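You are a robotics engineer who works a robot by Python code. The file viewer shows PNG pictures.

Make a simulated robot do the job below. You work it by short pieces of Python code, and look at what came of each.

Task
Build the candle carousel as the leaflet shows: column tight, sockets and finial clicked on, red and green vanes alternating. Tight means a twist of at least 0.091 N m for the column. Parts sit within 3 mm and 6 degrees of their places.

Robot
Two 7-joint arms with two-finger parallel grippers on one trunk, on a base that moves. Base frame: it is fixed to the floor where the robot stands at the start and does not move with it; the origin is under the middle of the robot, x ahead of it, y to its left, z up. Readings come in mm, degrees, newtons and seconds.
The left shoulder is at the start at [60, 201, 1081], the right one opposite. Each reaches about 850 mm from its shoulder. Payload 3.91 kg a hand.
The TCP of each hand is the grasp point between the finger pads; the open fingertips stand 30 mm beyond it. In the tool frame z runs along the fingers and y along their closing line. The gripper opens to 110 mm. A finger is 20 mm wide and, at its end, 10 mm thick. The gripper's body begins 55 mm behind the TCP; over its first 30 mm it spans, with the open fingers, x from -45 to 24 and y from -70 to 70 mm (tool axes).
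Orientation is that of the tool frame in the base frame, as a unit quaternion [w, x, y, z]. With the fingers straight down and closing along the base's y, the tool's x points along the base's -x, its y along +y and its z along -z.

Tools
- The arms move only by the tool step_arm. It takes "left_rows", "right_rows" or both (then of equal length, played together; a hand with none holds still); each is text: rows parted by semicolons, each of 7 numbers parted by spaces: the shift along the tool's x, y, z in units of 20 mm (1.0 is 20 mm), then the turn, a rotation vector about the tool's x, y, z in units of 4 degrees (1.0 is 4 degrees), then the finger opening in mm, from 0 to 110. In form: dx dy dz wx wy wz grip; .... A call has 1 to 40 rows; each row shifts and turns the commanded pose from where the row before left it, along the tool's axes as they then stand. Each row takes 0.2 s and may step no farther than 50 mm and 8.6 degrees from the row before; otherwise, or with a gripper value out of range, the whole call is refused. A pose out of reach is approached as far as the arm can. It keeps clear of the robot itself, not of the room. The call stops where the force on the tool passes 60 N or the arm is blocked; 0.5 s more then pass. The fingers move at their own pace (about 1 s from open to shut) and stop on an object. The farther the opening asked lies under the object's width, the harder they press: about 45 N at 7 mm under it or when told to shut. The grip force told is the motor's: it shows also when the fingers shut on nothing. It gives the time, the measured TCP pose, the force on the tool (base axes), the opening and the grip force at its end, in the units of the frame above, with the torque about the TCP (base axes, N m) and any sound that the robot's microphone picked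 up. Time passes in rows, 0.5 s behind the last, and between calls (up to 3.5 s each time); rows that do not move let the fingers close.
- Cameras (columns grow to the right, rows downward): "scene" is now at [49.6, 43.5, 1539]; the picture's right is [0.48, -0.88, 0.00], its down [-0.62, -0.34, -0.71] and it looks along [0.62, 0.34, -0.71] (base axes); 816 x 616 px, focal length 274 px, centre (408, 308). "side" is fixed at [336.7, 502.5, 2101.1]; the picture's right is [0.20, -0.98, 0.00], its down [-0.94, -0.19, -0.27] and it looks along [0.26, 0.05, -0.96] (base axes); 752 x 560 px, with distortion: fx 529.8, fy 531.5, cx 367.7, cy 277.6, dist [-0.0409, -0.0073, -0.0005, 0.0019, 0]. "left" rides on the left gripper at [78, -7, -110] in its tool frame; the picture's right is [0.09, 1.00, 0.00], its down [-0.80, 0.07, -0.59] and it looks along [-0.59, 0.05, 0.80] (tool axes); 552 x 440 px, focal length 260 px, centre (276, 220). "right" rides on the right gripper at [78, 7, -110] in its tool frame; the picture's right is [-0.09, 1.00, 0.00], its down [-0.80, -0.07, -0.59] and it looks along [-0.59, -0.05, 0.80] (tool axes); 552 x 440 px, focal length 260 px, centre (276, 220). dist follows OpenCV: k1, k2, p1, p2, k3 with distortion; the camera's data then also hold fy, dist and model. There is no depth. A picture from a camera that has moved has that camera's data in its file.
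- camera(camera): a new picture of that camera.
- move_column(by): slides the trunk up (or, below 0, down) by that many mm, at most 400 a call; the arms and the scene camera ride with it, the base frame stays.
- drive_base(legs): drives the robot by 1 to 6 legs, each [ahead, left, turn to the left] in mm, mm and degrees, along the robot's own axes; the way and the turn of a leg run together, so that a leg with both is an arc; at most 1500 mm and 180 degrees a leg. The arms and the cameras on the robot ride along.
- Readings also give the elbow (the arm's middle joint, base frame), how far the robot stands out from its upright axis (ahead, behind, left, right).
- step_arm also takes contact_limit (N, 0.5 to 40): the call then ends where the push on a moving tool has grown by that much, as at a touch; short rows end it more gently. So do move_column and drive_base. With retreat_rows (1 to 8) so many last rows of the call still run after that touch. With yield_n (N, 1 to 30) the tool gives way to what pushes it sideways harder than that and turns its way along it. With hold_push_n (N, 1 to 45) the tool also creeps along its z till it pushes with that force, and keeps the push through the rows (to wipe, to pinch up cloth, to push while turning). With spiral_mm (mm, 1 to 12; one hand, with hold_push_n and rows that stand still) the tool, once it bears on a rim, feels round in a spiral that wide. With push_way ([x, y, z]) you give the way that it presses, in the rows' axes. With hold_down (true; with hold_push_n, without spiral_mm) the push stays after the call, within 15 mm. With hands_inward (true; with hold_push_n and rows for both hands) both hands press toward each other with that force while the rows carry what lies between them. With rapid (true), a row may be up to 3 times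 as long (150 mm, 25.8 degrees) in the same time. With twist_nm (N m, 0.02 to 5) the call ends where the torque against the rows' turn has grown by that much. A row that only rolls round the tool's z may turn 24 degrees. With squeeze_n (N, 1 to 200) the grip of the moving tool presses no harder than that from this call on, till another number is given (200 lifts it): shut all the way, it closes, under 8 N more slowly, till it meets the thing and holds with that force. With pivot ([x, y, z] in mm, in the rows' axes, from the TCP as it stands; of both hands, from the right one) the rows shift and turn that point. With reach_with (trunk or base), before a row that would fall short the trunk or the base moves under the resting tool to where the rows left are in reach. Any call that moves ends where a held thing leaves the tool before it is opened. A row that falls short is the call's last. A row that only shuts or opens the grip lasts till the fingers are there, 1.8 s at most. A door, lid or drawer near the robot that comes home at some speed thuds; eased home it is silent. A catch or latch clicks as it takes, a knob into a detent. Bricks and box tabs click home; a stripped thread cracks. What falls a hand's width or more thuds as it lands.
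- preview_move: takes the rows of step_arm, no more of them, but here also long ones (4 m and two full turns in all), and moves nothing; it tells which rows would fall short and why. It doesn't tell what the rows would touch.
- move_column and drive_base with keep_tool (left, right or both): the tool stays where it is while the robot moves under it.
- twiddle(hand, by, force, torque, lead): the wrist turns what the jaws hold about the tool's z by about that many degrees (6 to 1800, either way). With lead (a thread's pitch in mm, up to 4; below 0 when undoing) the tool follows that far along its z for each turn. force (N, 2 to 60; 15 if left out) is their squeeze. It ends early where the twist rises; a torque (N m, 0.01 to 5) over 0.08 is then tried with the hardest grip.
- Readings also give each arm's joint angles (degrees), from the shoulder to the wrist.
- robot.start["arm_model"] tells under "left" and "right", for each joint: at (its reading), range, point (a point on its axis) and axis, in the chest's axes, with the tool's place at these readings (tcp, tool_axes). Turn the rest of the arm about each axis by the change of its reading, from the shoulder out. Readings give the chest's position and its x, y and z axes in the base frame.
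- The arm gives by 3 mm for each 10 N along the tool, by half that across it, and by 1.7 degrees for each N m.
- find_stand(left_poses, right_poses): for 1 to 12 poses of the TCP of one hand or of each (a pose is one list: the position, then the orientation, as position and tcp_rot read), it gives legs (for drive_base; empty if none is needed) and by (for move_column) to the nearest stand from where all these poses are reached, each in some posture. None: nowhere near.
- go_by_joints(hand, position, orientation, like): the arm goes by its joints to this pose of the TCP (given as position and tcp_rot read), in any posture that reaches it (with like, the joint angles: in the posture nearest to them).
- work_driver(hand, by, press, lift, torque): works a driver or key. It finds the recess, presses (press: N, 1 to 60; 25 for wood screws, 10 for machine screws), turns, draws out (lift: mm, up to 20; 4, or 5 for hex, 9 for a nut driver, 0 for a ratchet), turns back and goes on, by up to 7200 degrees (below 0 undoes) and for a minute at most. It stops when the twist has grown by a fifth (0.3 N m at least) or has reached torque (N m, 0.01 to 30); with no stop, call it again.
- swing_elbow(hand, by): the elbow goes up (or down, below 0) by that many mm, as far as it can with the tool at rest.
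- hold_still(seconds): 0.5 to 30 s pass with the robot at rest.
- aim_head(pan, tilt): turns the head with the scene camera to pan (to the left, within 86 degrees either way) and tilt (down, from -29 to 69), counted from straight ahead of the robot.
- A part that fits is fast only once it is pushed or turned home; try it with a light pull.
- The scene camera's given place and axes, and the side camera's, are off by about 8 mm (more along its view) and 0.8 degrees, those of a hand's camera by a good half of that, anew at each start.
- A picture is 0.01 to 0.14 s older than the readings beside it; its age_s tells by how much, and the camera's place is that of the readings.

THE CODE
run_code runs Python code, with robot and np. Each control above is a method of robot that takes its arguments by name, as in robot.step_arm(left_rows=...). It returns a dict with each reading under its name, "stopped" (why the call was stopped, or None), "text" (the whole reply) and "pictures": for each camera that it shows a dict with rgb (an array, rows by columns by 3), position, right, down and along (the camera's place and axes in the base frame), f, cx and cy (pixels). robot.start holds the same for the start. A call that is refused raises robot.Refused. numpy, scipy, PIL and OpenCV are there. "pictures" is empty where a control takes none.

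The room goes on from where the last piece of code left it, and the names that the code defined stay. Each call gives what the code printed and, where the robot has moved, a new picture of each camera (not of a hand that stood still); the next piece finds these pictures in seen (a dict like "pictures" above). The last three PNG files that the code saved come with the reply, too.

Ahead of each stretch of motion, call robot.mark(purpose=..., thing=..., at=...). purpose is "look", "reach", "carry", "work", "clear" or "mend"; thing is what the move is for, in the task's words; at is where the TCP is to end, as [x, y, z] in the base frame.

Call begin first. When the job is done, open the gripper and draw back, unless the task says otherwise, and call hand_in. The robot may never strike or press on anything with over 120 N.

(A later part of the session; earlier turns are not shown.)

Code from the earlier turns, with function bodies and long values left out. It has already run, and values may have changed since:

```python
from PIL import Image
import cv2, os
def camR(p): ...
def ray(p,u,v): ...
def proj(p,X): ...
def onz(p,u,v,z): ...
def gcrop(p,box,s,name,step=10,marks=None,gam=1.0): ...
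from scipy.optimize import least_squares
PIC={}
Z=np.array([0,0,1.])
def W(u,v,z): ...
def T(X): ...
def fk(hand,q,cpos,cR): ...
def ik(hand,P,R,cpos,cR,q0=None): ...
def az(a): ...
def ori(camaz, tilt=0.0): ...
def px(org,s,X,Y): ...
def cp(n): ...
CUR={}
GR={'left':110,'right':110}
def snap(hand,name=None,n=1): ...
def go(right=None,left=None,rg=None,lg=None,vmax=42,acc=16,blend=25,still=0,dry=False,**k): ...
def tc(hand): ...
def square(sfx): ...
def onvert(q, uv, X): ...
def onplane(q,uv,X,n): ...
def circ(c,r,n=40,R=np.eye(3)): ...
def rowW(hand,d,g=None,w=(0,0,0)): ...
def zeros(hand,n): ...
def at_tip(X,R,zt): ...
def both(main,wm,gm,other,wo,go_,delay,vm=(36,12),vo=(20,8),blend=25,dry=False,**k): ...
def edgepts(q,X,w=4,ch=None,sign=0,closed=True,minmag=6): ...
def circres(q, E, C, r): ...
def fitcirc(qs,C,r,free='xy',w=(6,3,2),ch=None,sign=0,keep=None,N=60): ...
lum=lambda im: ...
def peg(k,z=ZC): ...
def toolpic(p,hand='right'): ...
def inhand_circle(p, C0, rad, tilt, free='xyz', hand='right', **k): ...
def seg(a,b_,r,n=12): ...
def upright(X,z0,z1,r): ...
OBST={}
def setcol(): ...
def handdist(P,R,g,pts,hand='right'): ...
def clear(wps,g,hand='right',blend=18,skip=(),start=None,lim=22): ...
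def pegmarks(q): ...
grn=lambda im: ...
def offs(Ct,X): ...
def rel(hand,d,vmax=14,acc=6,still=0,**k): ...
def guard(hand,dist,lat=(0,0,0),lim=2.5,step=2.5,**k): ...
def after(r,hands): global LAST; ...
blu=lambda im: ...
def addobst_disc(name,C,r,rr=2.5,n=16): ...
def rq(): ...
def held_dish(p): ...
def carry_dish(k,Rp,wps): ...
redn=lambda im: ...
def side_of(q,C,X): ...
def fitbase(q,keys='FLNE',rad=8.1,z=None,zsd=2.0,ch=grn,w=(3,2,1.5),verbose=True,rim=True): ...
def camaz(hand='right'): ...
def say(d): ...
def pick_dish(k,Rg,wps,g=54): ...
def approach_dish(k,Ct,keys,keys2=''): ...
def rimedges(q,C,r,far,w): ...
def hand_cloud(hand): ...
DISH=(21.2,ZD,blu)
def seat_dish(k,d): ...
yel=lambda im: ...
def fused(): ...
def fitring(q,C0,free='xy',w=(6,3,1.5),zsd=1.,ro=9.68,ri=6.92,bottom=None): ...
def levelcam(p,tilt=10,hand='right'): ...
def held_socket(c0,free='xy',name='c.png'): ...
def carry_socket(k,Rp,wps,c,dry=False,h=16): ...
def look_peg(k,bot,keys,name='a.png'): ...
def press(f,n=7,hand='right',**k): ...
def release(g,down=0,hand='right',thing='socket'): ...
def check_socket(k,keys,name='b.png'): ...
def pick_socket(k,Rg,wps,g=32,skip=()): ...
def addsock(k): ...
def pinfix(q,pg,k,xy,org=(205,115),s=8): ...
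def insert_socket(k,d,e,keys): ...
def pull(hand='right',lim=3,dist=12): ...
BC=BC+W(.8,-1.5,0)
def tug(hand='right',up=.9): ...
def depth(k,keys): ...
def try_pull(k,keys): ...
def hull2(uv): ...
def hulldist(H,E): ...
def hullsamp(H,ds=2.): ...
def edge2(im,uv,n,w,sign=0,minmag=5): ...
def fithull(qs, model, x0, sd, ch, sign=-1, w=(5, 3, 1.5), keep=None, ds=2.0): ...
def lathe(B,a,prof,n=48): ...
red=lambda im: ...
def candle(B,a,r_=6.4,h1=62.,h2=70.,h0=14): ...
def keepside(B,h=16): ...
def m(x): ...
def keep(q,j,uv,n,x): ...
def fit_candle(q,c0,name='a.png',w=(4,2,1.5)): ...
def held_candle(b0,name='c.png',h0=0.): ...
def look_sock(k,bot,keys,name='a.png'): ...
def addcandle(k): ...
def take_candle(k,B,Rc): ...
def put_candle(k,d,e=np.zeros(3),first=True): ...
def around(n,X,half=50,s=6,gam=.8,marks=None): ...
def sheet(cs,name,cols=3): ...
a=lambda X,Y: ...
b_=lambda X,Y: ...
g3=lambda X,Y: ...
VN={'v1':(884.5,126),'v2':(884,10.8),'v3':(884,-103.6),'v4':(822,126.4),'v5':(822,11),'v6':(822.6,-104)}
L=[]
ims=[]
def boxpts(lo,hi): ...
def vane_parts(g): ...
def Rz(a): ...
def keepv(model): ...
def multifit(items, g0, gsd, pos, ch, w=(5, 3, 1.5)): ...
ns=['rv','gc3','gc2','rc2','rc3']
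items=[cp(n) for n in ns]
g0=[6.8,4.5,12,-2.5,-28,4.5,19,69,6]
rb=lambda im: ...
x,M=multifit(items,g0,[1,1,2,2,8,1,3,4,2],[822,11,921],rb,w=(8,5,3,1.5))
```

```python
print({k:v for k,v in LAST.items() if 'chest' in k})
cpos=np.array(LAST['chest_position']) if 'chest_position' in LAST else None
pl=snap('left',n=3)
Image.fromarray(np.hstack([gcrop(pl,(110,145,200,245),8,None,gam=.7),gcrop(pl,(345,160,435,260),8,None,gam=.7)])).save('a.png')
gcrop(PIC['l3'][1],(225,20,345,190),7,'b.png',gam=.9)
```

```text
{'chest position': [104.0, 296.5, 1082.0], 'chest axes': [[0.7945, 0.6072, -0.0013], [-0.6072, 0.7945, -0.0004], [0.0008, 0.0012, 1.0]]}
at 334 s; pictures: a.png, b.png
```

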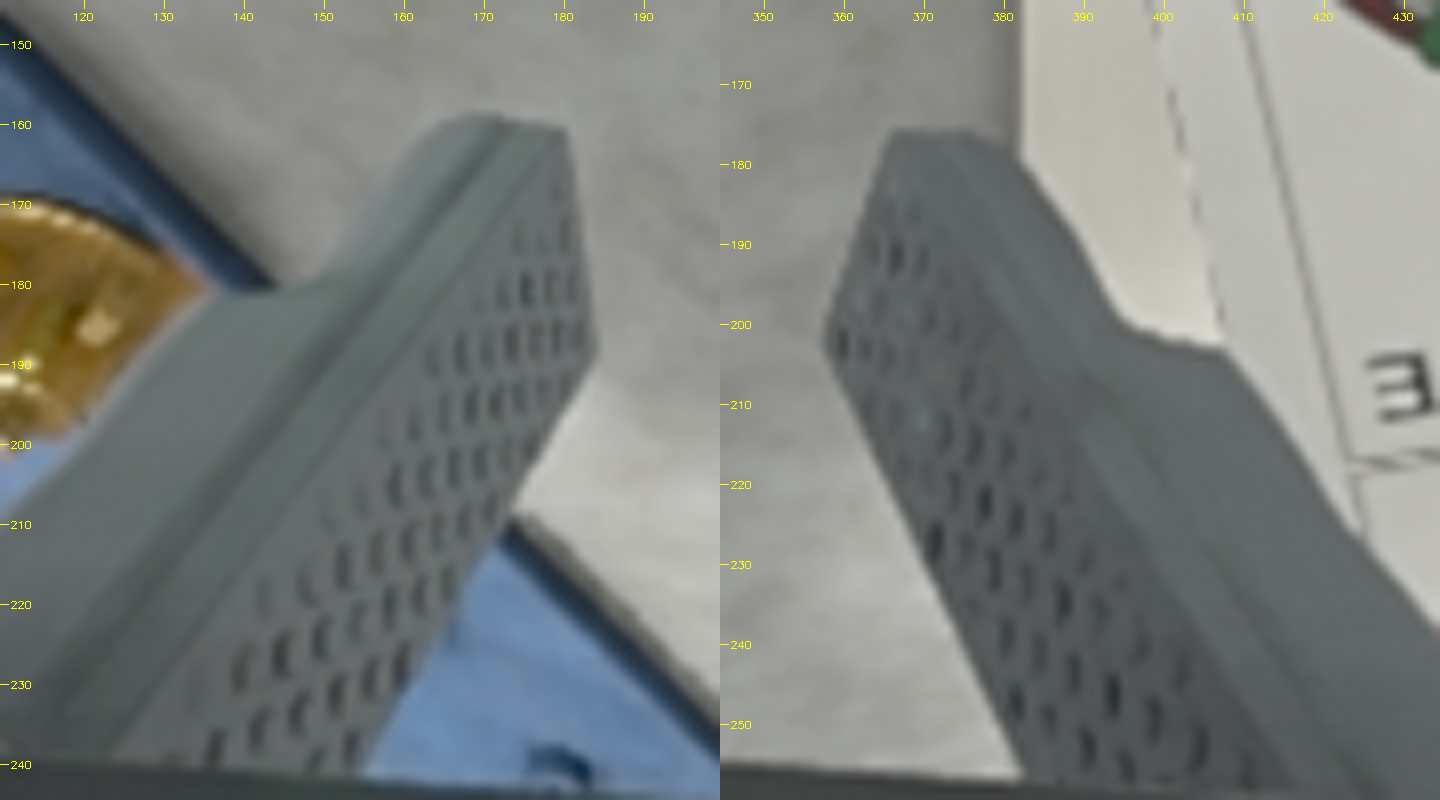

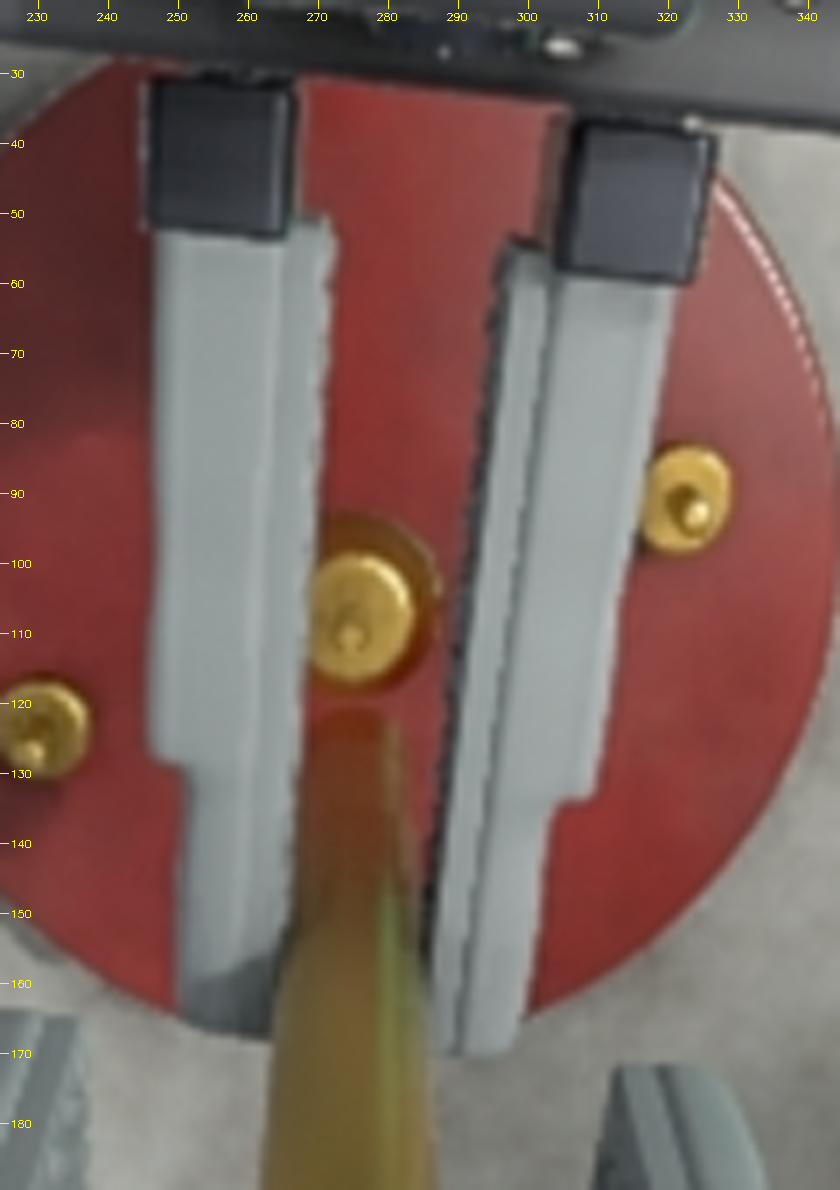

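```python
t=tc('left')
for u,v,y in((180.3,160.7,-55),(184.3,188.5,-55),(365.7,176,55),(357.5,203,55)):
    o,dd=ray(t,u,v);print((o+dd*(y-o[1])/dd[1]).round(1))
cpos=np.array(LAST['chest position']);cR=np.array(LAST['chest axes']).T
def vpose(C,ba,th,c=6.8,D=5.5):
    # C block top centre, ba blade azimuth; the outer corner of the pad lies c outward and D below
    R=ori(ba+180,-th);return C+c*az(ba)-[0,0,D]-R@np.array([-10,0,30.]),R
q0=np.array(LAST['right_joint angles'])
for th in(20,30):
  print('th',th)
  for k,c in VN.items():
    P,R=vpose(W(*c,921),270,th);qq,e=ik('right',P,R,cpos,cR,q0+[0,0,0,0,0,0,60]);print(k,qq.round(),round(e,1),T(fk('right',qq,cpos,cR)[2][3]).round())
  for ba in range(225,586,30):
    P,R=vpose(W(732.5,291.4,1085)+20.5*az(ba),ba,th);qq,e=ik('right',P,R,cpos,cR,np.r_[q0[:6],np.clip(12+195-(ba-180),-165,165)]);pts=fk('right',qq,cpos,cR)[2];print(ba%360,qq.round(),round(e,1),T(pts[3]).round(),T(pts[5]).round())
```

```text
[ 10.3 -55.   28.7]
[ -8.3 -55.   29. ]
[10.2 55.  28.8]
[-8.6 55.  27.9]
th 20
v1 [ -5.  57. -39.  58.  35.  70.  75.] 0.0 [ 601.   85. 1265.]
v2 [  7.  55. -39.  53.  34.  76.  65.] 0.0 [ 609.   28. 1253.]
v3 [ 23.  58. -37.  38.  34.  86.  59.] 0.0 [ 616.  -39. 1213.]
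v4 [-12.  48. -42.  78.  35.  62.  69.] 0.0 [ 564.   90. 1311.]
v5 [  1.  46. -43.  73.  35.  68.  58.] 0.0 [ 575.   36. 1301.]
v6 [ 16.  48. -42.  61.  34.  77.  50.] 0.0 [ 588.  -22. 1271.]
225 [-57.  28. -50.  94.  11.  52. 155.] 0.0 [ 395.  100. 1408.] [ 663.  222. 1304.]
255 [-46.  30. -45.  88.  19.  62. 117.] 0.0 [ 427.   97. 1399.] [ 707.  196. 1304.]
285 [-37.  36. -41.  76.  24.  76.  86.] 0.0 [ 467.  114. 1380.] [ 758.  196. 1304.]
315 [-32.  45. -39.  62.  23.  91.  59.] 0.0 [ 505.  139. 1351.] [ 802.  222. 1304.]
345 [-30.  53. -38.  48.  21. 104.  34.] 0.0 [ 531.  169. 1318.] [ 827.  266. 1304.]
15 [-31.  60. -40.  38.  17. 112.   8.] 0.0 [ 539.  199. 1294.] [ 827.  317. 1304.]
45 [-37.  62. -44.  38.  12. 111. -21.] 0.0 [ 521.  225. 1291.] [ 802.  361. 1304.]
75 [-45.  60. -48.  48.   6. 102. -49.] 0.0 [ 482.  242. 1311.] [ 758.  386. 1304.]
105 [-55.  56. -52.  62.   2.  88. -76.] 0.0 [ 433.  241. 1339.] [ 707.  386. 1304.]
135 [ -64.   50.  -56.   76.    1.   73. -103.] 0.0 [ 391.  221. 1367.] [ 663.  361. 1304.]
165 [ -69.   42.  -58.   88.    1.   60. -133.] 0.0 [ 369.  184. 1390.] [ 638.  317. 1304.]
195 [ -66.   33.  -55.   94.    3.   51. -166.] 0.0 [ 374.  134. 1406.] [ 638.  266. 1304.]
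225 [   7.   25.   38.   94.  -37.   59. -169.] 0.0 [ 486.  -28. 1364.] [ 663.  222. 1304.]
th 30
v1 [  1.  56. -34.  58.  41.  73.  69.] 0.0 [ 607.   57. 1258.]
v2 [ 14.  56. -35.  50.  40.  81.  61.] 0.0 [ 613.   -1. 1239.]
v3 [ 30.  61. -31.  29.  39.  94.  59.] 0.0 [ 616.  -70. 1183.]
v4 [ -5.  47. -38.  77.  43.  65.  62.] 0.0 [ 573.   61. 1305.]
v5 [  8.  47. -40.  71.  41.  74.  53.] 0.0 [ 582.    9. 1288.]
v6 [ 24.  50. -38.  56.  40.  85.  48.] 0.0 [ 592.  -51. 1250.]
225 [-59.  22. -50. 103.  11.  38. 153.] 0.0 [ 382.   65. 1414.] [ 636.  195. 1288.]
255 [-43.  25. -43.  94.  27.  55. 109.] 0.0 [ 423.   66. 1403.] [ 697.  160. 1288.]
285 [-31.  34. -38.  78.  31.  76.  80.] 0.0 [ 477.   93. 1378.] [ 768.  160. 1288.]
315 [-25.  46. -35.  58.  30.  97.  58.] 0.0 [ 529.  125. 1337.] [ 829.  195. 1288.]
345 [-11.  55.   2.  38.   0. 112.  47.] 2.4 [ 585.  109. 1282.] [ 861.  255. 1288.]
15 [-22.  57. -14.  39.   0. 112.  16.] 27.5 [ 563.  157. 1291.] [ 835.  310. 1289.]
45 [-34.  61. -32.  39.   0. 112. -17.] 27.3 [ 531.  214. 1291.] [ 800.  371. 1289.]
75 [-43.  66. -46.  38.   0. 112. -48.] 1.9 [ 500.  258. 1281.] [ 766.  422. 1288.]
105 [-57.  62. -55.  58.  -2.  92. -74.] 0.0 [ 428.  269. 1319.] [ 697.  423. 1288.]
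135 [-70.  54. -60.  78.  -4.  70. -99.] 0.0 [ 366.  247. 1356.] [ 636.  388. 1288.]
165 [ -78.   46.  -65.   94.   -2.   51. -128.] 0.0 [ 332.  202. 1386.] [ 601.  327. 1288.]
195 [ -76.   32.  -62.  103.    0.   38. -163.] 0.0 [ 344.  128. 1411.] [ 601.  256. 1288.]
225 [  11.   19.   38.  103.  -37.   44. -169.] 0.0 [ 456.  -44. 1375.] [ 636.  195. 1288.]
at 334 s; pictures: none, as the robot has not moved
```

```python
release(32,thing='candle');addcandle('N')
HC=W(592.1,123,0);OBST['hub']=np.vstack([upright(HC,905,916,9.7),upright(HC,925,930,3.4)])
P,R=CUR['right'];Rh=ori(197,0)
pre=HC+[0,0,948+30]
wps=[(P+[0,0,44]+3*az(195),R),(W(630,225,1045),ori(196,7)),(pre+[0,0,28]+14*az(70),Rh),(pre,Rh)]
mn=clear(wps,34,blend=25,lim=30);go(right=wps,dry=True)
if mn>6:
    robot.mark(purpose='reach',thing='hub',at=pre.tolist())
    r=go(right=wps,rg=34,still=2)
    PIC['rh2']=('right',snap('right',n=4));q=cp('rh2')
    gcrop(q,(205,95,345,215),9,'a.png',step=10,gam=.8,marks=np.vstack([proj(q,circ(HC+[0,0,903],30,36)),proj(q,circ(HC+[0,0,924.9],9.7,18)),proj(q,[HC+[0,0,916]+20.5*az(47+60*i) for i in range(6)]),proj(q,HC+[0,0,933.3])]))
```

```text
t 334.8  {'right_mean force': [0.12, 0.15, 0.14]}
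  right [ 670.8  288.4 1001.4] rd [ 0.9  2.7 -1.6] F [ 0.1 -0.3  0.3] grip 31.7 0.2 q [-61, 42, -49, 104, 11, 42, 12] elb [ 399.  175. 1388.]
clear {'column': (16.4, 'motor', 0.0), 'sockN': (24.4, 'finger+1', 0.0), 'candN': (7.7, 'finger+1', 0.24), 'hub': (21.0, 'finger-1', 1.0)}
8 rows; every row is in reach
t 337.5  {'right_mean force': [-0.02, -0.07, -0.32]}
  right [590.5 126.3 978.7] rd [ 1.3  1.1 -2.7] F [ 0.3  0.9 -0.5] grip 33.5 0.0 q [-57, 23, -60, 126, 0, 42, -2] elb [ 389.   68. 1413.]
   err [-1.6  3.3  0.7] [ 0.37 -0.28 -0.18]
at 338 s; pictures: scene, right, side, a.png
```

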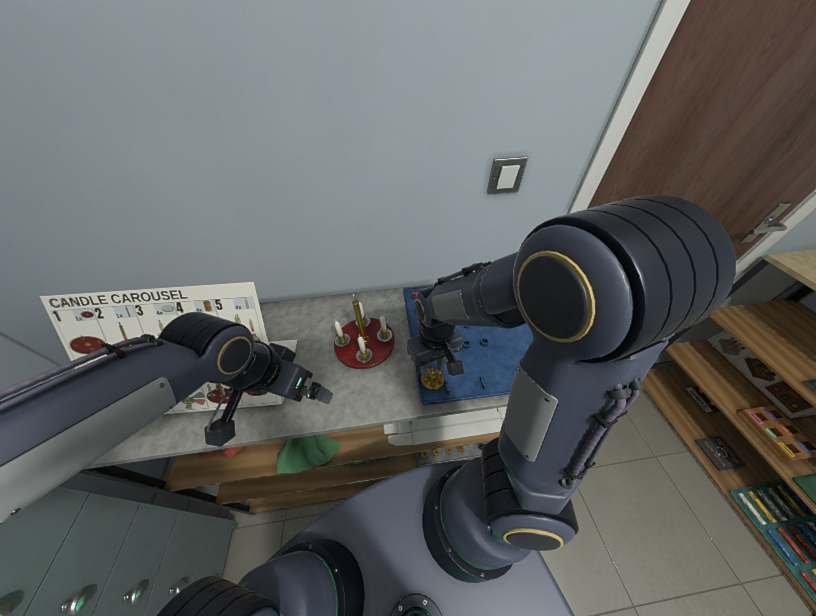

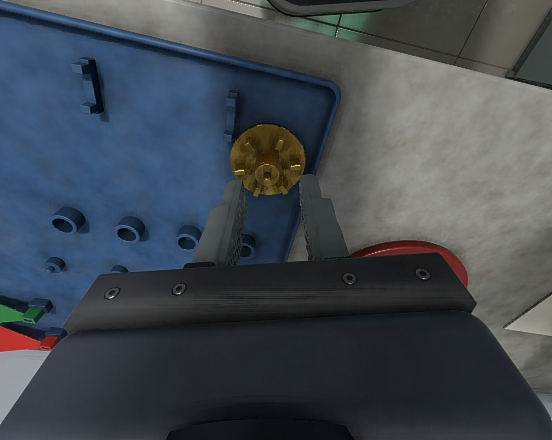

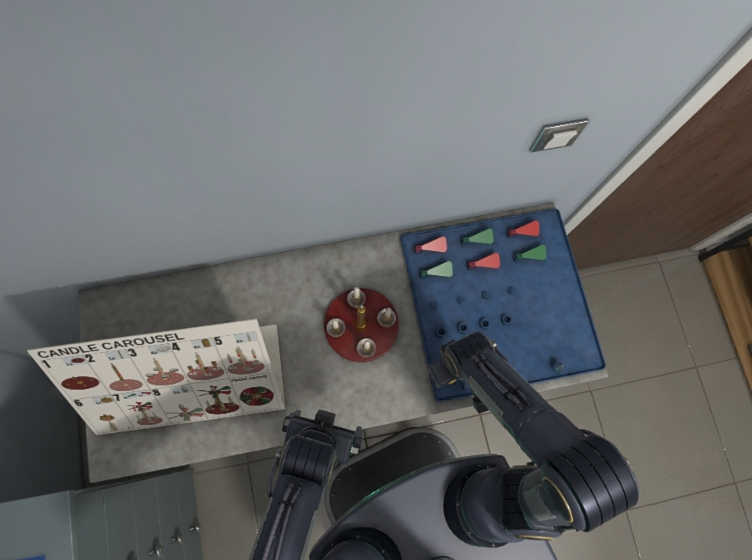

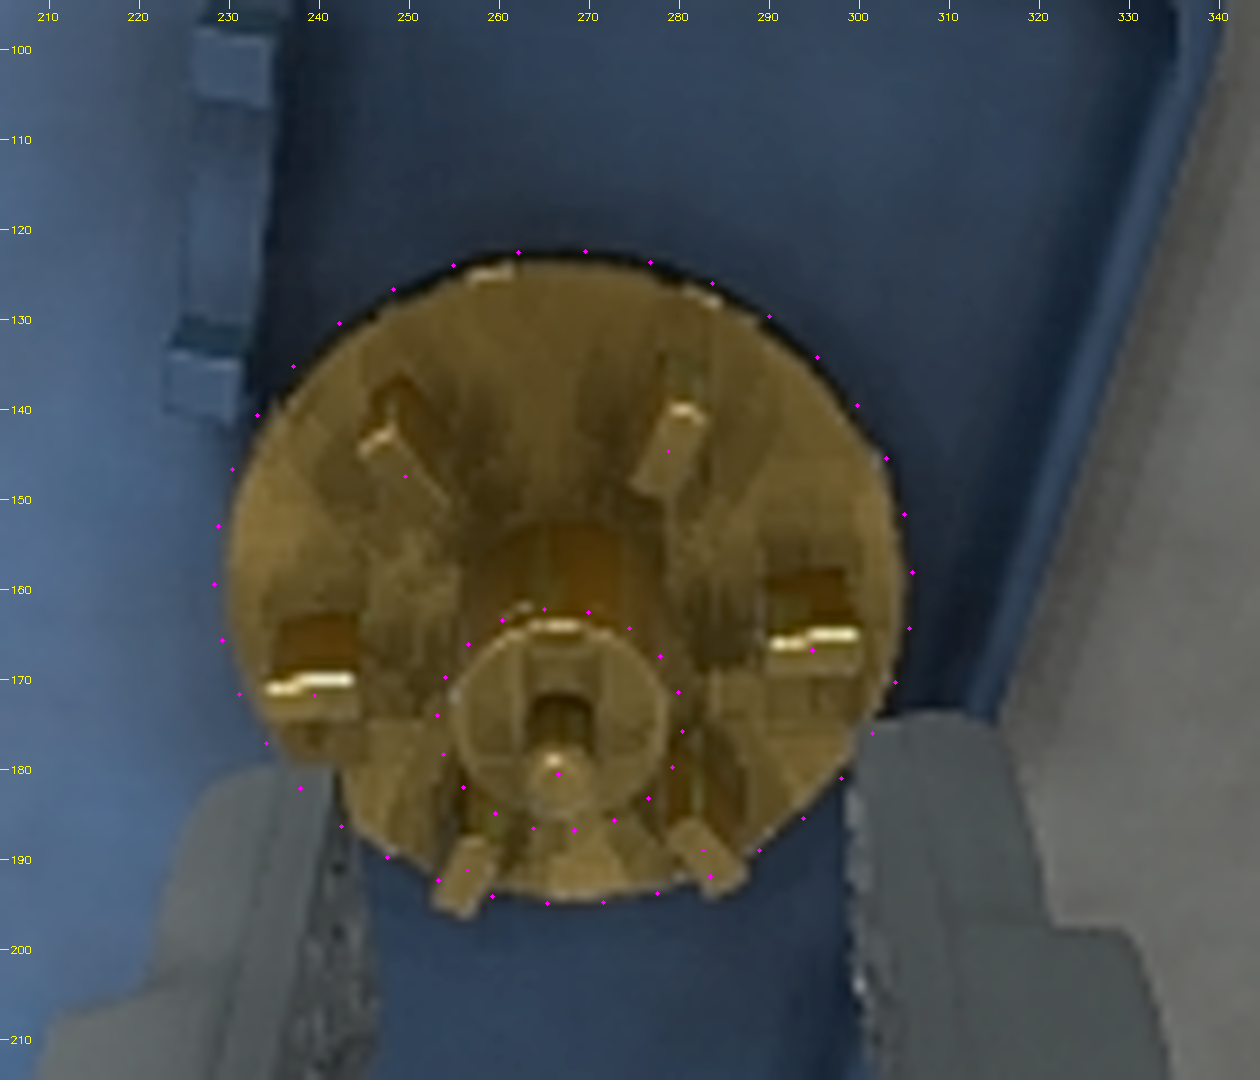

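```python
q=cp('rh2')
C,rr,Es,info=fitcirc(q,HC+[0,0,902.5],29.3,'xyr',w=(3,2,1.5),ch=yel,sign=-1);print('disc',T(C),rr,info)
tabs=np.array([onz(q,*px((205,95),9,*p),916) for p in((312,697),(816,652),(668,450),(467,877),(708,857),(405,472))]);m_=tabs.mean(0)
print('tabs',T(m_),np.linalg.norm(tabs-m_,axis=1).round(2),[round(np.degrees(np.arctan2(*T(t-m_)[[1,0]]))%60,1) for t in tabs])
print('post',T(onz(q,*px((205,95),9,560,721),924.9)),np.linalg.norm(onz(q,*px((205,95),9,447,721),924.9)-onz(q,*px((205,95),9,672,721),924.9))/2,'pin',T(onz(q,*px((205,95),9,558,775),933.3)))
print('tab size',np.linalg.norm(onz(q,*px((205,95),9,770,656),916)-onz(q,*px((205,95),9,862,649),916)),np.linalg.norm(onz(q,*px((205,95),9,816,629),916)-onz(q,*px((205,95),9,816,677),916)))
def hub_fit(q,C0,zsd=1.,r_=29.3,w=(3,2,1.5),ch=yel):
    x=np.zeros(3)
    for ww in w:
        E=edgepts(q,circ(C0+x,r_,90),ww,ch,-1)[0]
        f=lambda x:circres(q,E,C0+x,r_)
        x=least_squares(lambda x:np.r_[f(x),x[2]/zsd],x,loss='cauchy',f_scale=.4 if ww<3 else 1.).x
    return C0+x,E,(len(E),int((np.abs(f(x))<.7).sum()),round(float(np.median(np.abs(f(x)))),2))
for n in('rc2','gc2','rh1','rc1','rc3','gc3'):
    C2,r2,Es,info=fitcirc(cp(n),HC+[0,0,902.5],29.3,'xyr',w=(3,2,1.5),ch=yel,sign=-1);print(n,T(C2),round(r2,2),info)
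```

```text
disc [592.68 123.16 902.5 ] 29.220489134047558 (51, 0.17)
tabs [592.28 123.14 916.  ] [20.79 20.76 20.74 20.98 21.08 20.96] [np.float64(46.8), np.float64(47.1), np.float64(47.6), np.float64(47.1), np.float64(47.0), np.float64(46.3)]
post [591.92 122.98 924.9 ] 8.865640988583731 pin [592.18 123.02 933.3 ]
tab size 7.506078720148501 4.252610370092484
rc2 [593.4  124.04 902.5 ] 28.93 (55, 0.15)
gc2 [592.61 124.24 902.5 ] 28.84 (47, 0.28)
rh1 [592.12 122.95 902.5 ] 28.7 (28, 0.16)
rc1 [593.89 123.74 902.5 ] 28.99 (24, 0.15)
rc3 [591.81 124.28 902.5 ] 29.1 (43, 0.28)
gc3 [591.2  123.02 902.5 ] 29.22 (42, 0.25)
at 338 s; pictures: none, as the robot has not moved
```

```python
HC=W(592.3,123.1,0);tg=HC+[0,0,947.8]
robot.mark(purpose='reach',thing='hub',at=tg.tolist())
r=go(right=[(tg,Rh)],vmax=12,acc=5,still=2)
PIC['rh3']=('right',snap('right',n=4));q=cp('rh3')
C,E,info=hub_fit(q,HC+[0,0,902.5],r_=29.1);P,R=CUR['right'];print(T(C),info,R.T@(C-P))
o=C-[0,0,902.5]
gcrop(q,(205,125,345,245),9,'a.png',step=10,gam=.8,marks=np.vstack([E,proj(q,circ(o+[0,0,924.9],8.7,18)),proj(q,[o+[0,0,916]+20.8*az(47+60*i) for i in range(6)]),proj(q,o+[0,0,933.3])]))
```

```text
t 338.8  {'right_mean force': [0.68, 0.72, 2.61]}
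  right [593.8 121.9 948.3] rd [-0.7  1.  -0.5] F [1.  0.3 2.3] grip 33.5 0.0 q [-50, 27, -55, 127, 3, 35, -6] elb [ 410.   88. 1406.]
   err [ 1.5 -1.2  0.5] [-0.05 -0.23 -0.2 ]
[593.   122.51 902.67] (63, 56, 0.24) [ 0.76  0.91 45.63]
at 339 s; pictures: scene, right, side, a.png
```

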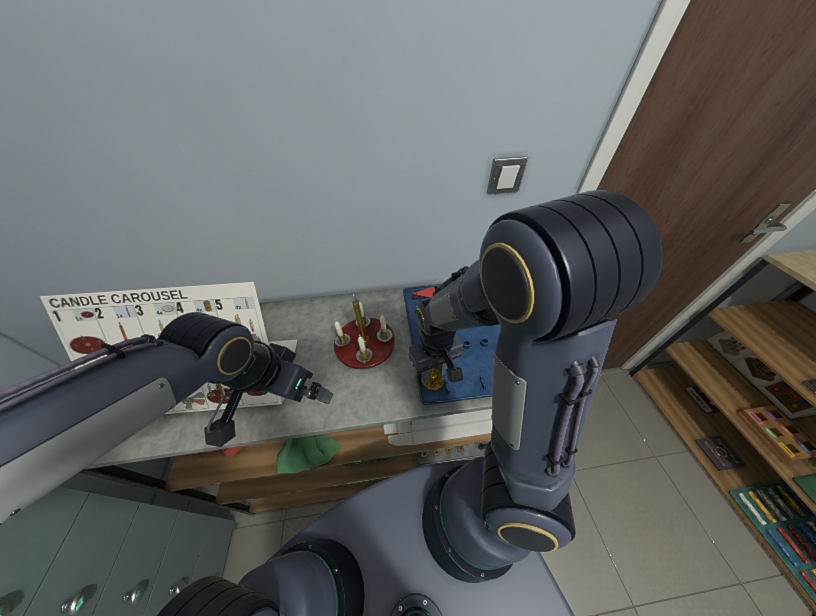

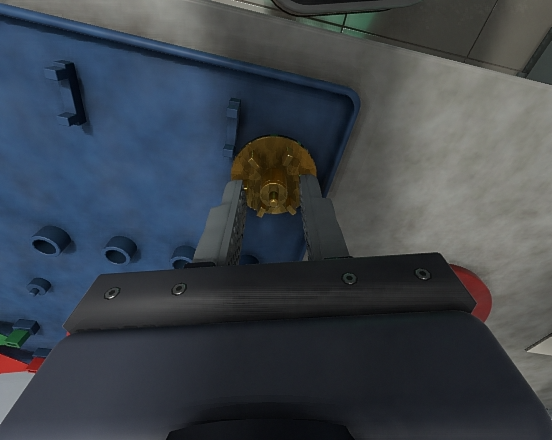

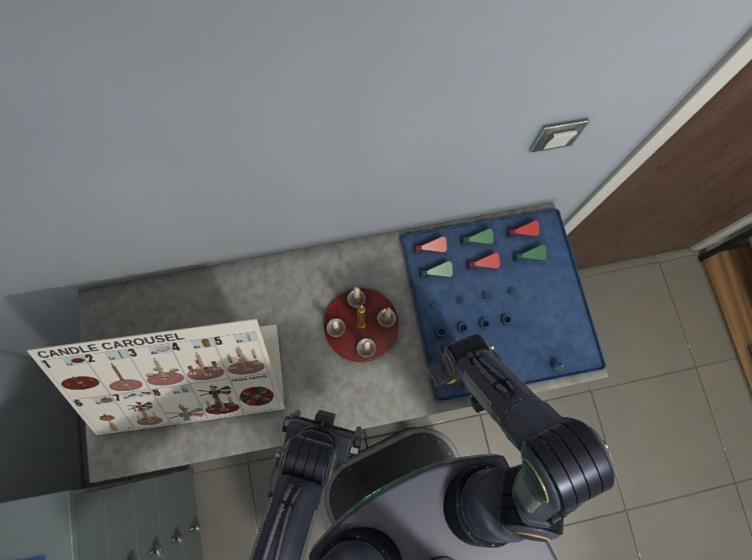

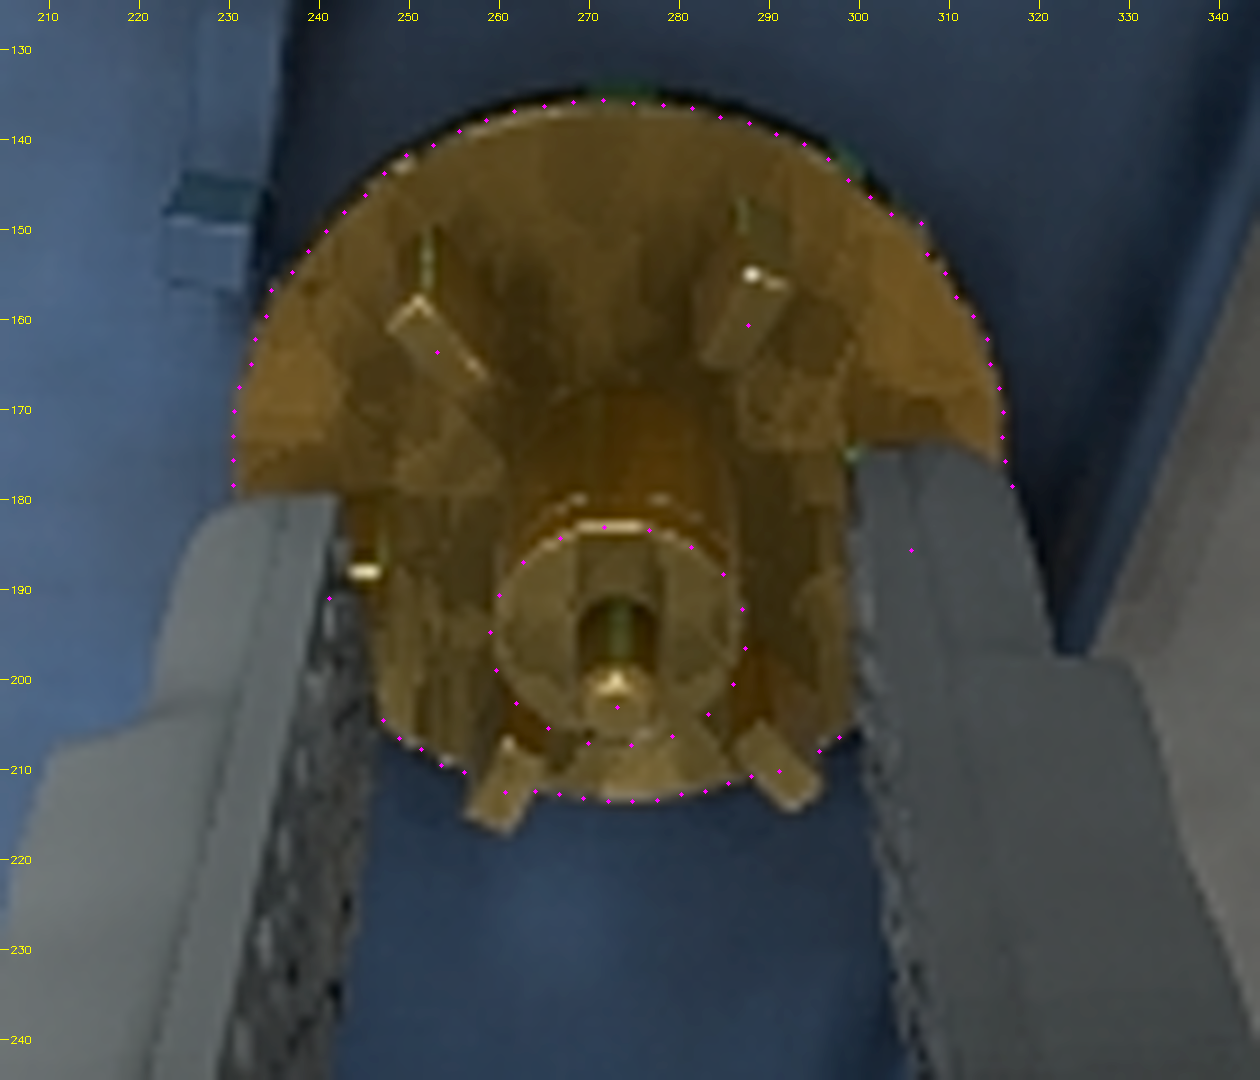

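```python
r=robot.step_arm(right_rows='0 0.03 -0.08 0 0 0 33.5; 0 0 0 0 0 0 0',squeeze_n=200);GR['right']=0;after(r,['right'])
PIC['rh4']=('right',snap('right',n=4));q=cp('rh4')
C,E,info=hub_fit(q,HC+[0,0,902.5],r_=28.9);P,R=CUR['right'];print(T(C),info,R.T@(C-P))
o=C-[0,0,902.5]
gcrop(q,(205,125,345,245),9,'a.png',step=10,gam=.8,marks=np.vstack([E,proj(q,circ(o+[0,0,924.9],8.7,18)),proj(q,[o+[0,0,916]+20.8*az(47+60*i) for i in range(6)]),proj(q,o+[0,0,933.3])]))
# needle tip from earlier pictures
q9=cp('l9');gcrop(q9,(245,190,305,255),12,'b.png',step=10,gam=.8)
print(T(q9['position']))
```

```text
t 339.7  
  right [592.7 123.1 948.4] rd [-0.1  1.1 -1.3] F [-0.4  0.5  0.5] grip 15.9 45.6 q [-50, 27, -55, 127, 3, 36, -6] elb [ 410.   88. 1406.]
[591.89 122.81 903.23] (71, 69, 0.25) [ 0.87  0.08 45.21]
[ 786.02  344.91 1172.81]
at 340 s; pictures: scene, right, side, a.png, b.png
```

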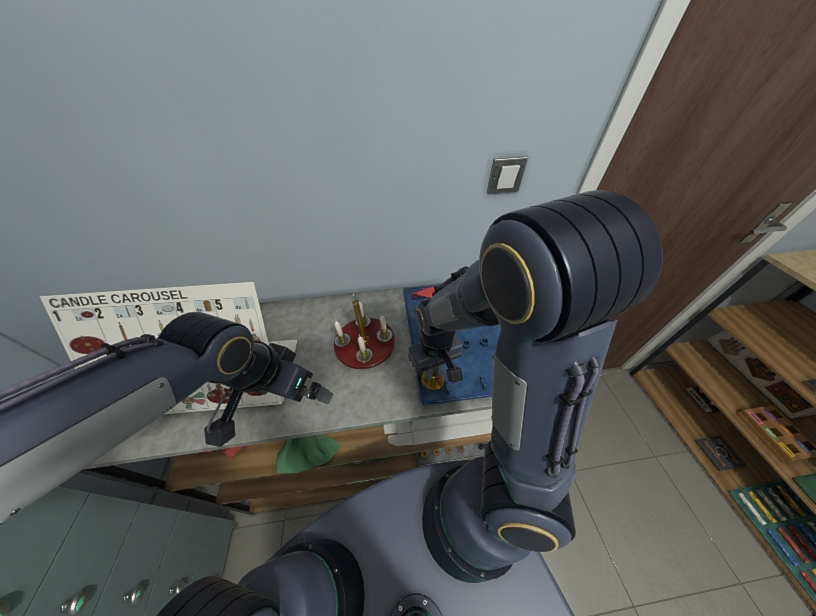

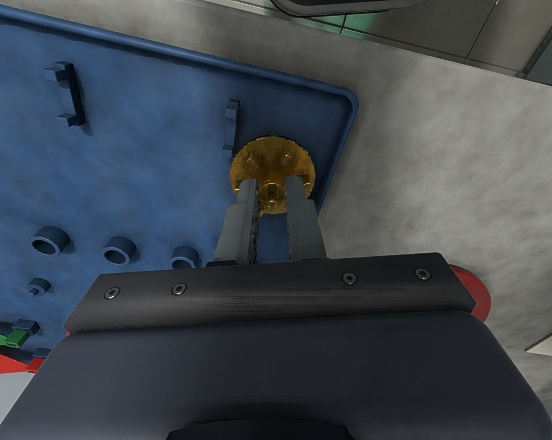

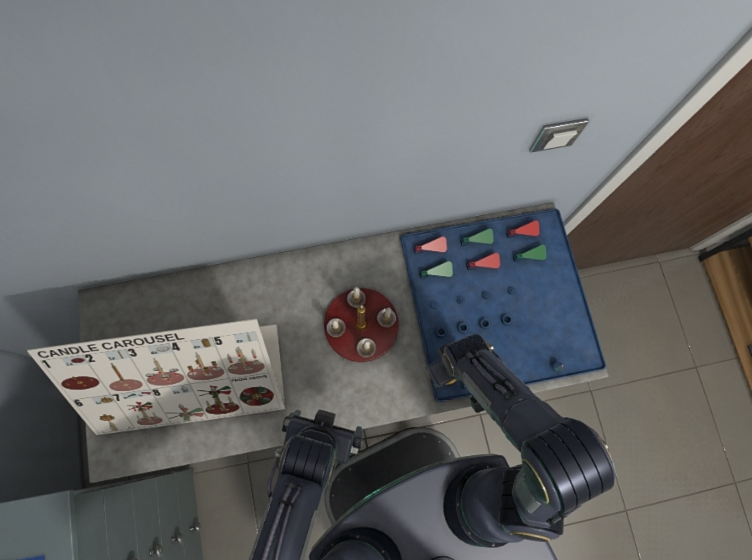

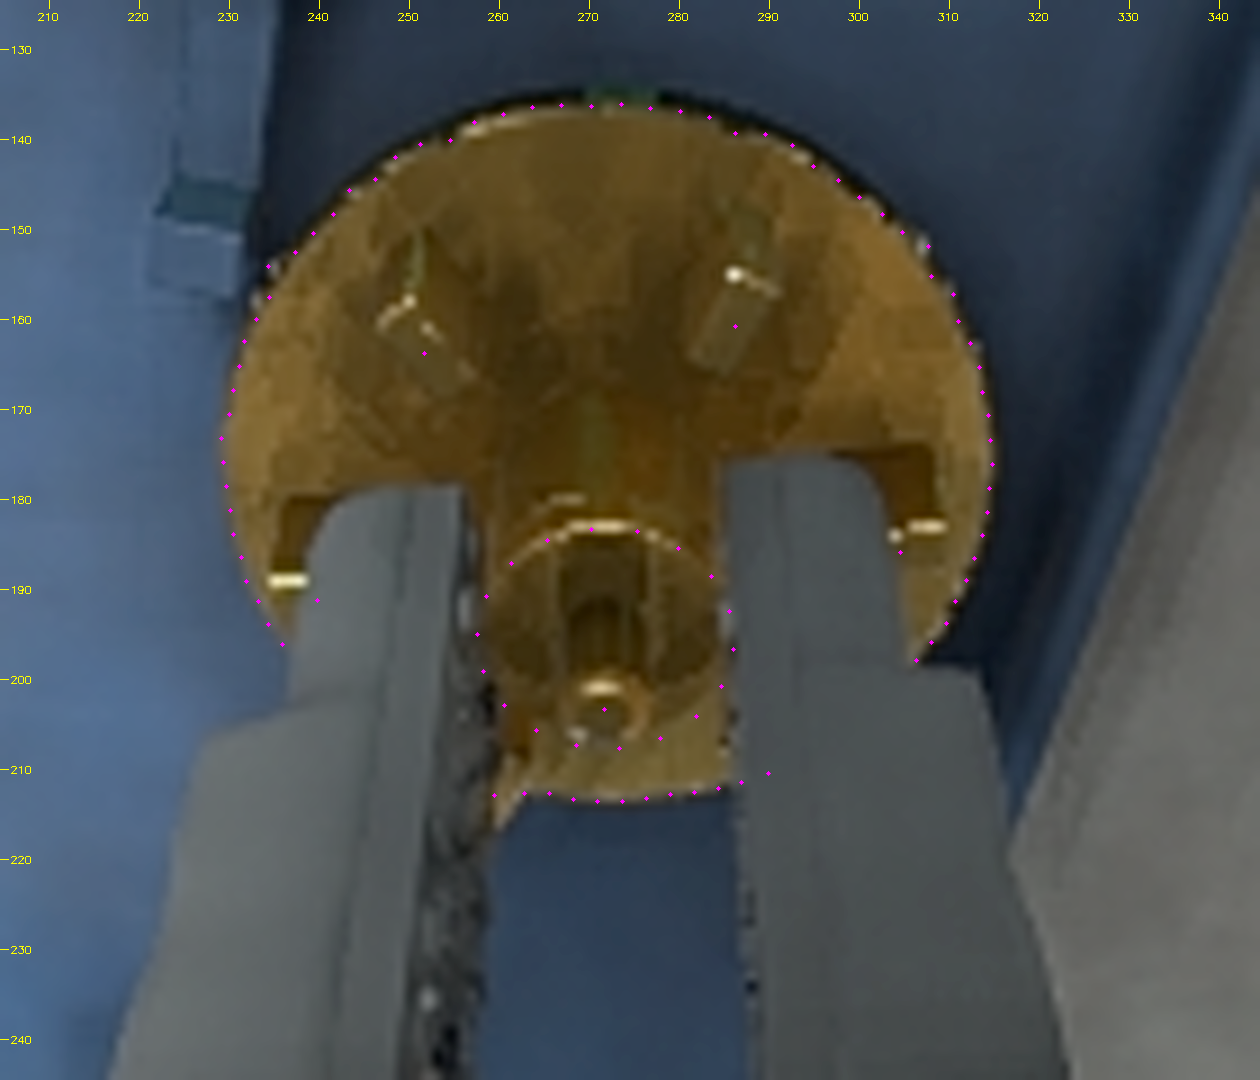

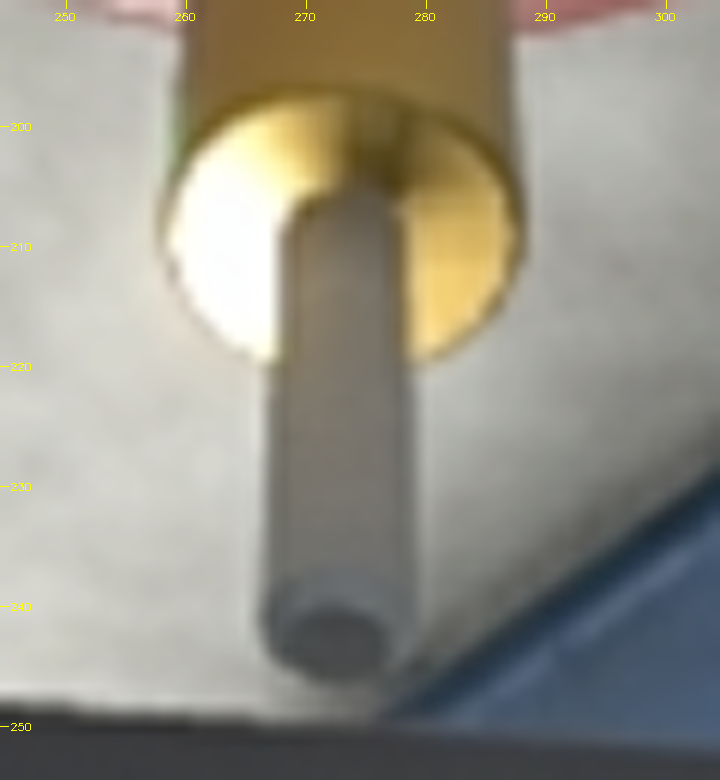

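```python
hubT=R.T@(C-P);print(hubT)
for dz in(100,160,220):
  print('dz',dz);cp_=cpos+[0,0,dz];th=30
  for k in('v1','v3','v4','v6'):
    P_,R_=vpose(W(*VN[k],921),270,th);qq,e=ik('right',P_,R_,cp_,cR,q0+[0,0,0,0,0,0,60]);print(k,qq.round(),round(e,1),T(fk('right',qq,cp_,cR)[2][3]).round())
  for ba in (235,295,355,385,415,475,535):
    P_,R_=vpose(W(732.5,291.4,1085+20)+20.8*az(ba),ba,th);qq,e=ik('right',P_,R_,cp_,cR,np.r_[q0[:6],np.clip(12+195-(ba-180),-165,165)]);pts=fk('right',qq,cp_,cR)[2];print(ba%360,qq.round(),round(e,1),T(pts[3]).round(),T(pts[5]).round())
  qq,e=ik('right',W(554,-124.5,950),ori(200,0),cp_,cR,q0);print('fin',qq.round(),round(e,1))
print(T(fk('right',q0,cpos,cR)[2][1]))
```

```text
[ 0.87  0.08 45.21]
dz 100
v1 [  7.  65. -30.  57.  43.  64.  63.] 0.0 [ 633.   51. 1305.]
v3 [ 34.  70. -29.  28.  39.  87.  56.] 0.0 [ 627.  -77. 1228.]
v4 [  3.  57. -31.  77.  46.  56.  55.] 0.0 [ 612.   53. 1350.]
v6 [ 29.  59. -34.  55.  41.  77.  43.] 0.0 [ 614.  -65. 1296.]
235 [-40.  26. -35. 109.  24.  29. 127.] 0.0 [ 433.   71. 1500.] [ 654.  180. 1308.]
295 [-24.  42. -34.  79.  33.  73.  65.] 0.0 [ 518.  110. 1449.] [ 790.  168. 1308.]
355 [-22.  65. -35.  42.  23. 108.  24.] 0.0 [ 576.  184. 1359.] [ 868.  279. 1308.]
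25 [-22.  67. -19.  35.   0. 112.   5.] 5.7 [ 580.  193. 1345.] [ 850.  346. 1309.]
55 [-36.  73. -45.  37.   9. 111. -29.] 0.0 [ 536.  259. 1340.] [ 811.  403. 1308.]
115 [-61.  64. -55.  73.  -0.  74. -79.] 0.0 [ 411.  285. 1411.] [ 675.  415. 1308.]
175 [ -74.   49.  -62.  105.    5.   32. -140.] 0.0 [ 347.  220. 1475.] [ 597.  303. 1308.]
fin [ 24.  24. -33. 126.   2.  17. -59.] 0.0
dz 160
v1 [ 11.  72. -27.  54.  43.  60.  61.] 0.0 [ 647.   46. 1323.]
v3 [ 37.  78. -27.  21.  38.  84.  56.] 0.0 [ 628.  -83. 1238.]
v4 [  8.  64. -27.  74.  47.  51.  51.] 0.0 [ 632.   45. 1369.]
v6 [ 32.  66. -31.  51.  42.  73.  42.] 0.0 [ 623.  -74. 1314.]
235 [-25.  31. -21. 112.  24.  18. 124.] 0.0 [ 479.   66. 1540.] [ 654.  180. 1308.]
295 [-20.  47. -30.  82.  34.  66.  61.] 0.0 [ 542.  114. 1489.] [ 790.  168. 1308.]
355 [-21.  68. -34.  46.  23. 101.  22.] 0.0 [ 584.  190. 1401.] [ 868.  279. 1308.]
25 [-26.  75. -38.  37.  17. 108.  -2.] 0.0 [ 575.  230. 1374.] [ 856.  349. 1308.]
55 [-35.  76. -44.  42.  10. 103. -28.] 0.0 [ 540.  267. 1382.] [ 811.  403. 1308.]
115 [-59.  69. -53.  76.   2.  67. -77.] 0.0 [ 419.  303. 1447.] [ 675.  415. 1308.]
175 [ -69.   55.  -57.  109.   10.   22. -141.] 0.0 [ 368.  250. 1513.] [ 597.  303. 1308.]
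fin [ 38.  34. -18. 124. -15.   8. -43.] 0.0
dz 220
v1 [ 14.  79. -25.  47.  43.  58.  60.] 0.0 [ 655.   41. 1333.]
v3 [ 42.  90. -25.   5.  36.  86.  59.] 2.4 [ 615.  -87. 1223.]
v4 [ 12.  71. -23.  69.  47.  48.  49.] 0.0 [ 647.   36. 1381.]
v6 [ 36.  74. -28.  45.  41.  70.  42.] 0.0 [ 627.  -83. 1325.]
235 [-10.  38.  -5. 113.  10.   7. 132.] 0.0 [ 532.   51. 1564.] [ 654.  180. 1308.]
295 [-16.  52. -26.  83.  36.  59.  57.] 0.0 [ 568.  116. 1521.] [ 790.  168. 1308.]
355 [-19.  73. -33.  48.  23.  94.  20.] 0.0 [ 596.  195. 1434.] [ 868.  280. 1308.]
25 [-24.  79. -38.  39.  17. 101.  -2.] 0.0 [ 583.  236. 1408.] [ 856.  349. 1308.]
55 [-34.  81. -43.  44.  11.  96. -27.] 0.0 [ 548.  275. 1416.] [ 811.  403. 1308.]
115 [-57.  75. -51.  77.   4.  60. -75.] 0.0 [ 430.  321. 1477.] [ 675.  415. 1308.]
175 [ -64.   62.  -51.  110.   14.   13. -142.] 0.0 [ 394.  278. 1544.] [ 597.  303. 1308.]
fin [ 42.  46. -17. 119. -29.   0. -28.] 0.0
[ 318.4    53.98 1082.11]
at 340 s; pictures: none, as the robot has not moved
```

```python
Rq=ori(145,0);NT=BC.copy();NT[2]=1090
hb=np.array([1.1,0.05,48.2])
hov=NT+[0,0,20]+44*az(235)-Rq@hb
robot.mark(purpose='carry',thing='hub',at=hov.tolist())
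r=robot.move_column(by=125);after(r,['right','left']);OBST.pop('hub');OBST['lefthand']=hand_cloud('left')
P,R=CUR['right']
wps=[(W(640,180,1135),ori(172,0)),(hov+[0,0,3]+20*az(235),Rq),(hov,Rq)]
mn=clear(wps,17,blend=30,lim=50);go(right=wps,dry=True)
if mn>20:
    r=go(right=wps,still=2,vmax=36,acc=12,blend=30)
    PIC['rh5']=('right',snap('right',n=4));q=cp('rh5')
    keys={'L':DISH,'N':DISH}
    gcrop(q,(205,85,405,245),7,'a.png',step=10,gam=.8,marks=proj(q,[NT,NT-[0,0,27],peg('L',946.8),peg('N',946.8)]))
```

```text
t 341.0  {'right hand out of reach, approached as far as the arm can': 'row 1'}
  right [ 592.5  122.6 1013.5] rd [-0.6  2.7 -3. ] F [-1.   1.  -0.7] grip 16.2 45.3 q [-51, 27, -55, 127, 4, 36, -6] elb [ 411.   92. 1469.]
  left [ 518.7  398.4 1148.2] rd [1.7 1.6 1.7] F [0.2 0.5 0.6] grip 109.8 0.1 q [-32, 5, 0, 120, -19, 52, 1] elb [ 212.  549. 1467.]
clear {'column': (43.7, 'finger+1', 1.0)}
10 rows; every row is in reach
t 343.9  {'right_mean force': [0.02, 0.27, -1.3]}
  right [ 709.3  256.9 1156. ] rd [1.1 1.4 1.3] F [ 0.4  0.  -1.5] grip 16.2 45.3 q [-58, 45, -63, 82, 20, 76, 47] elb [ 411.  192. 1438.]
   err [ 1.2  2.2 -2.2] [-0.23  0.28  0.51]
at 344 s; pictures: scene, right, left, side, a.png
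```

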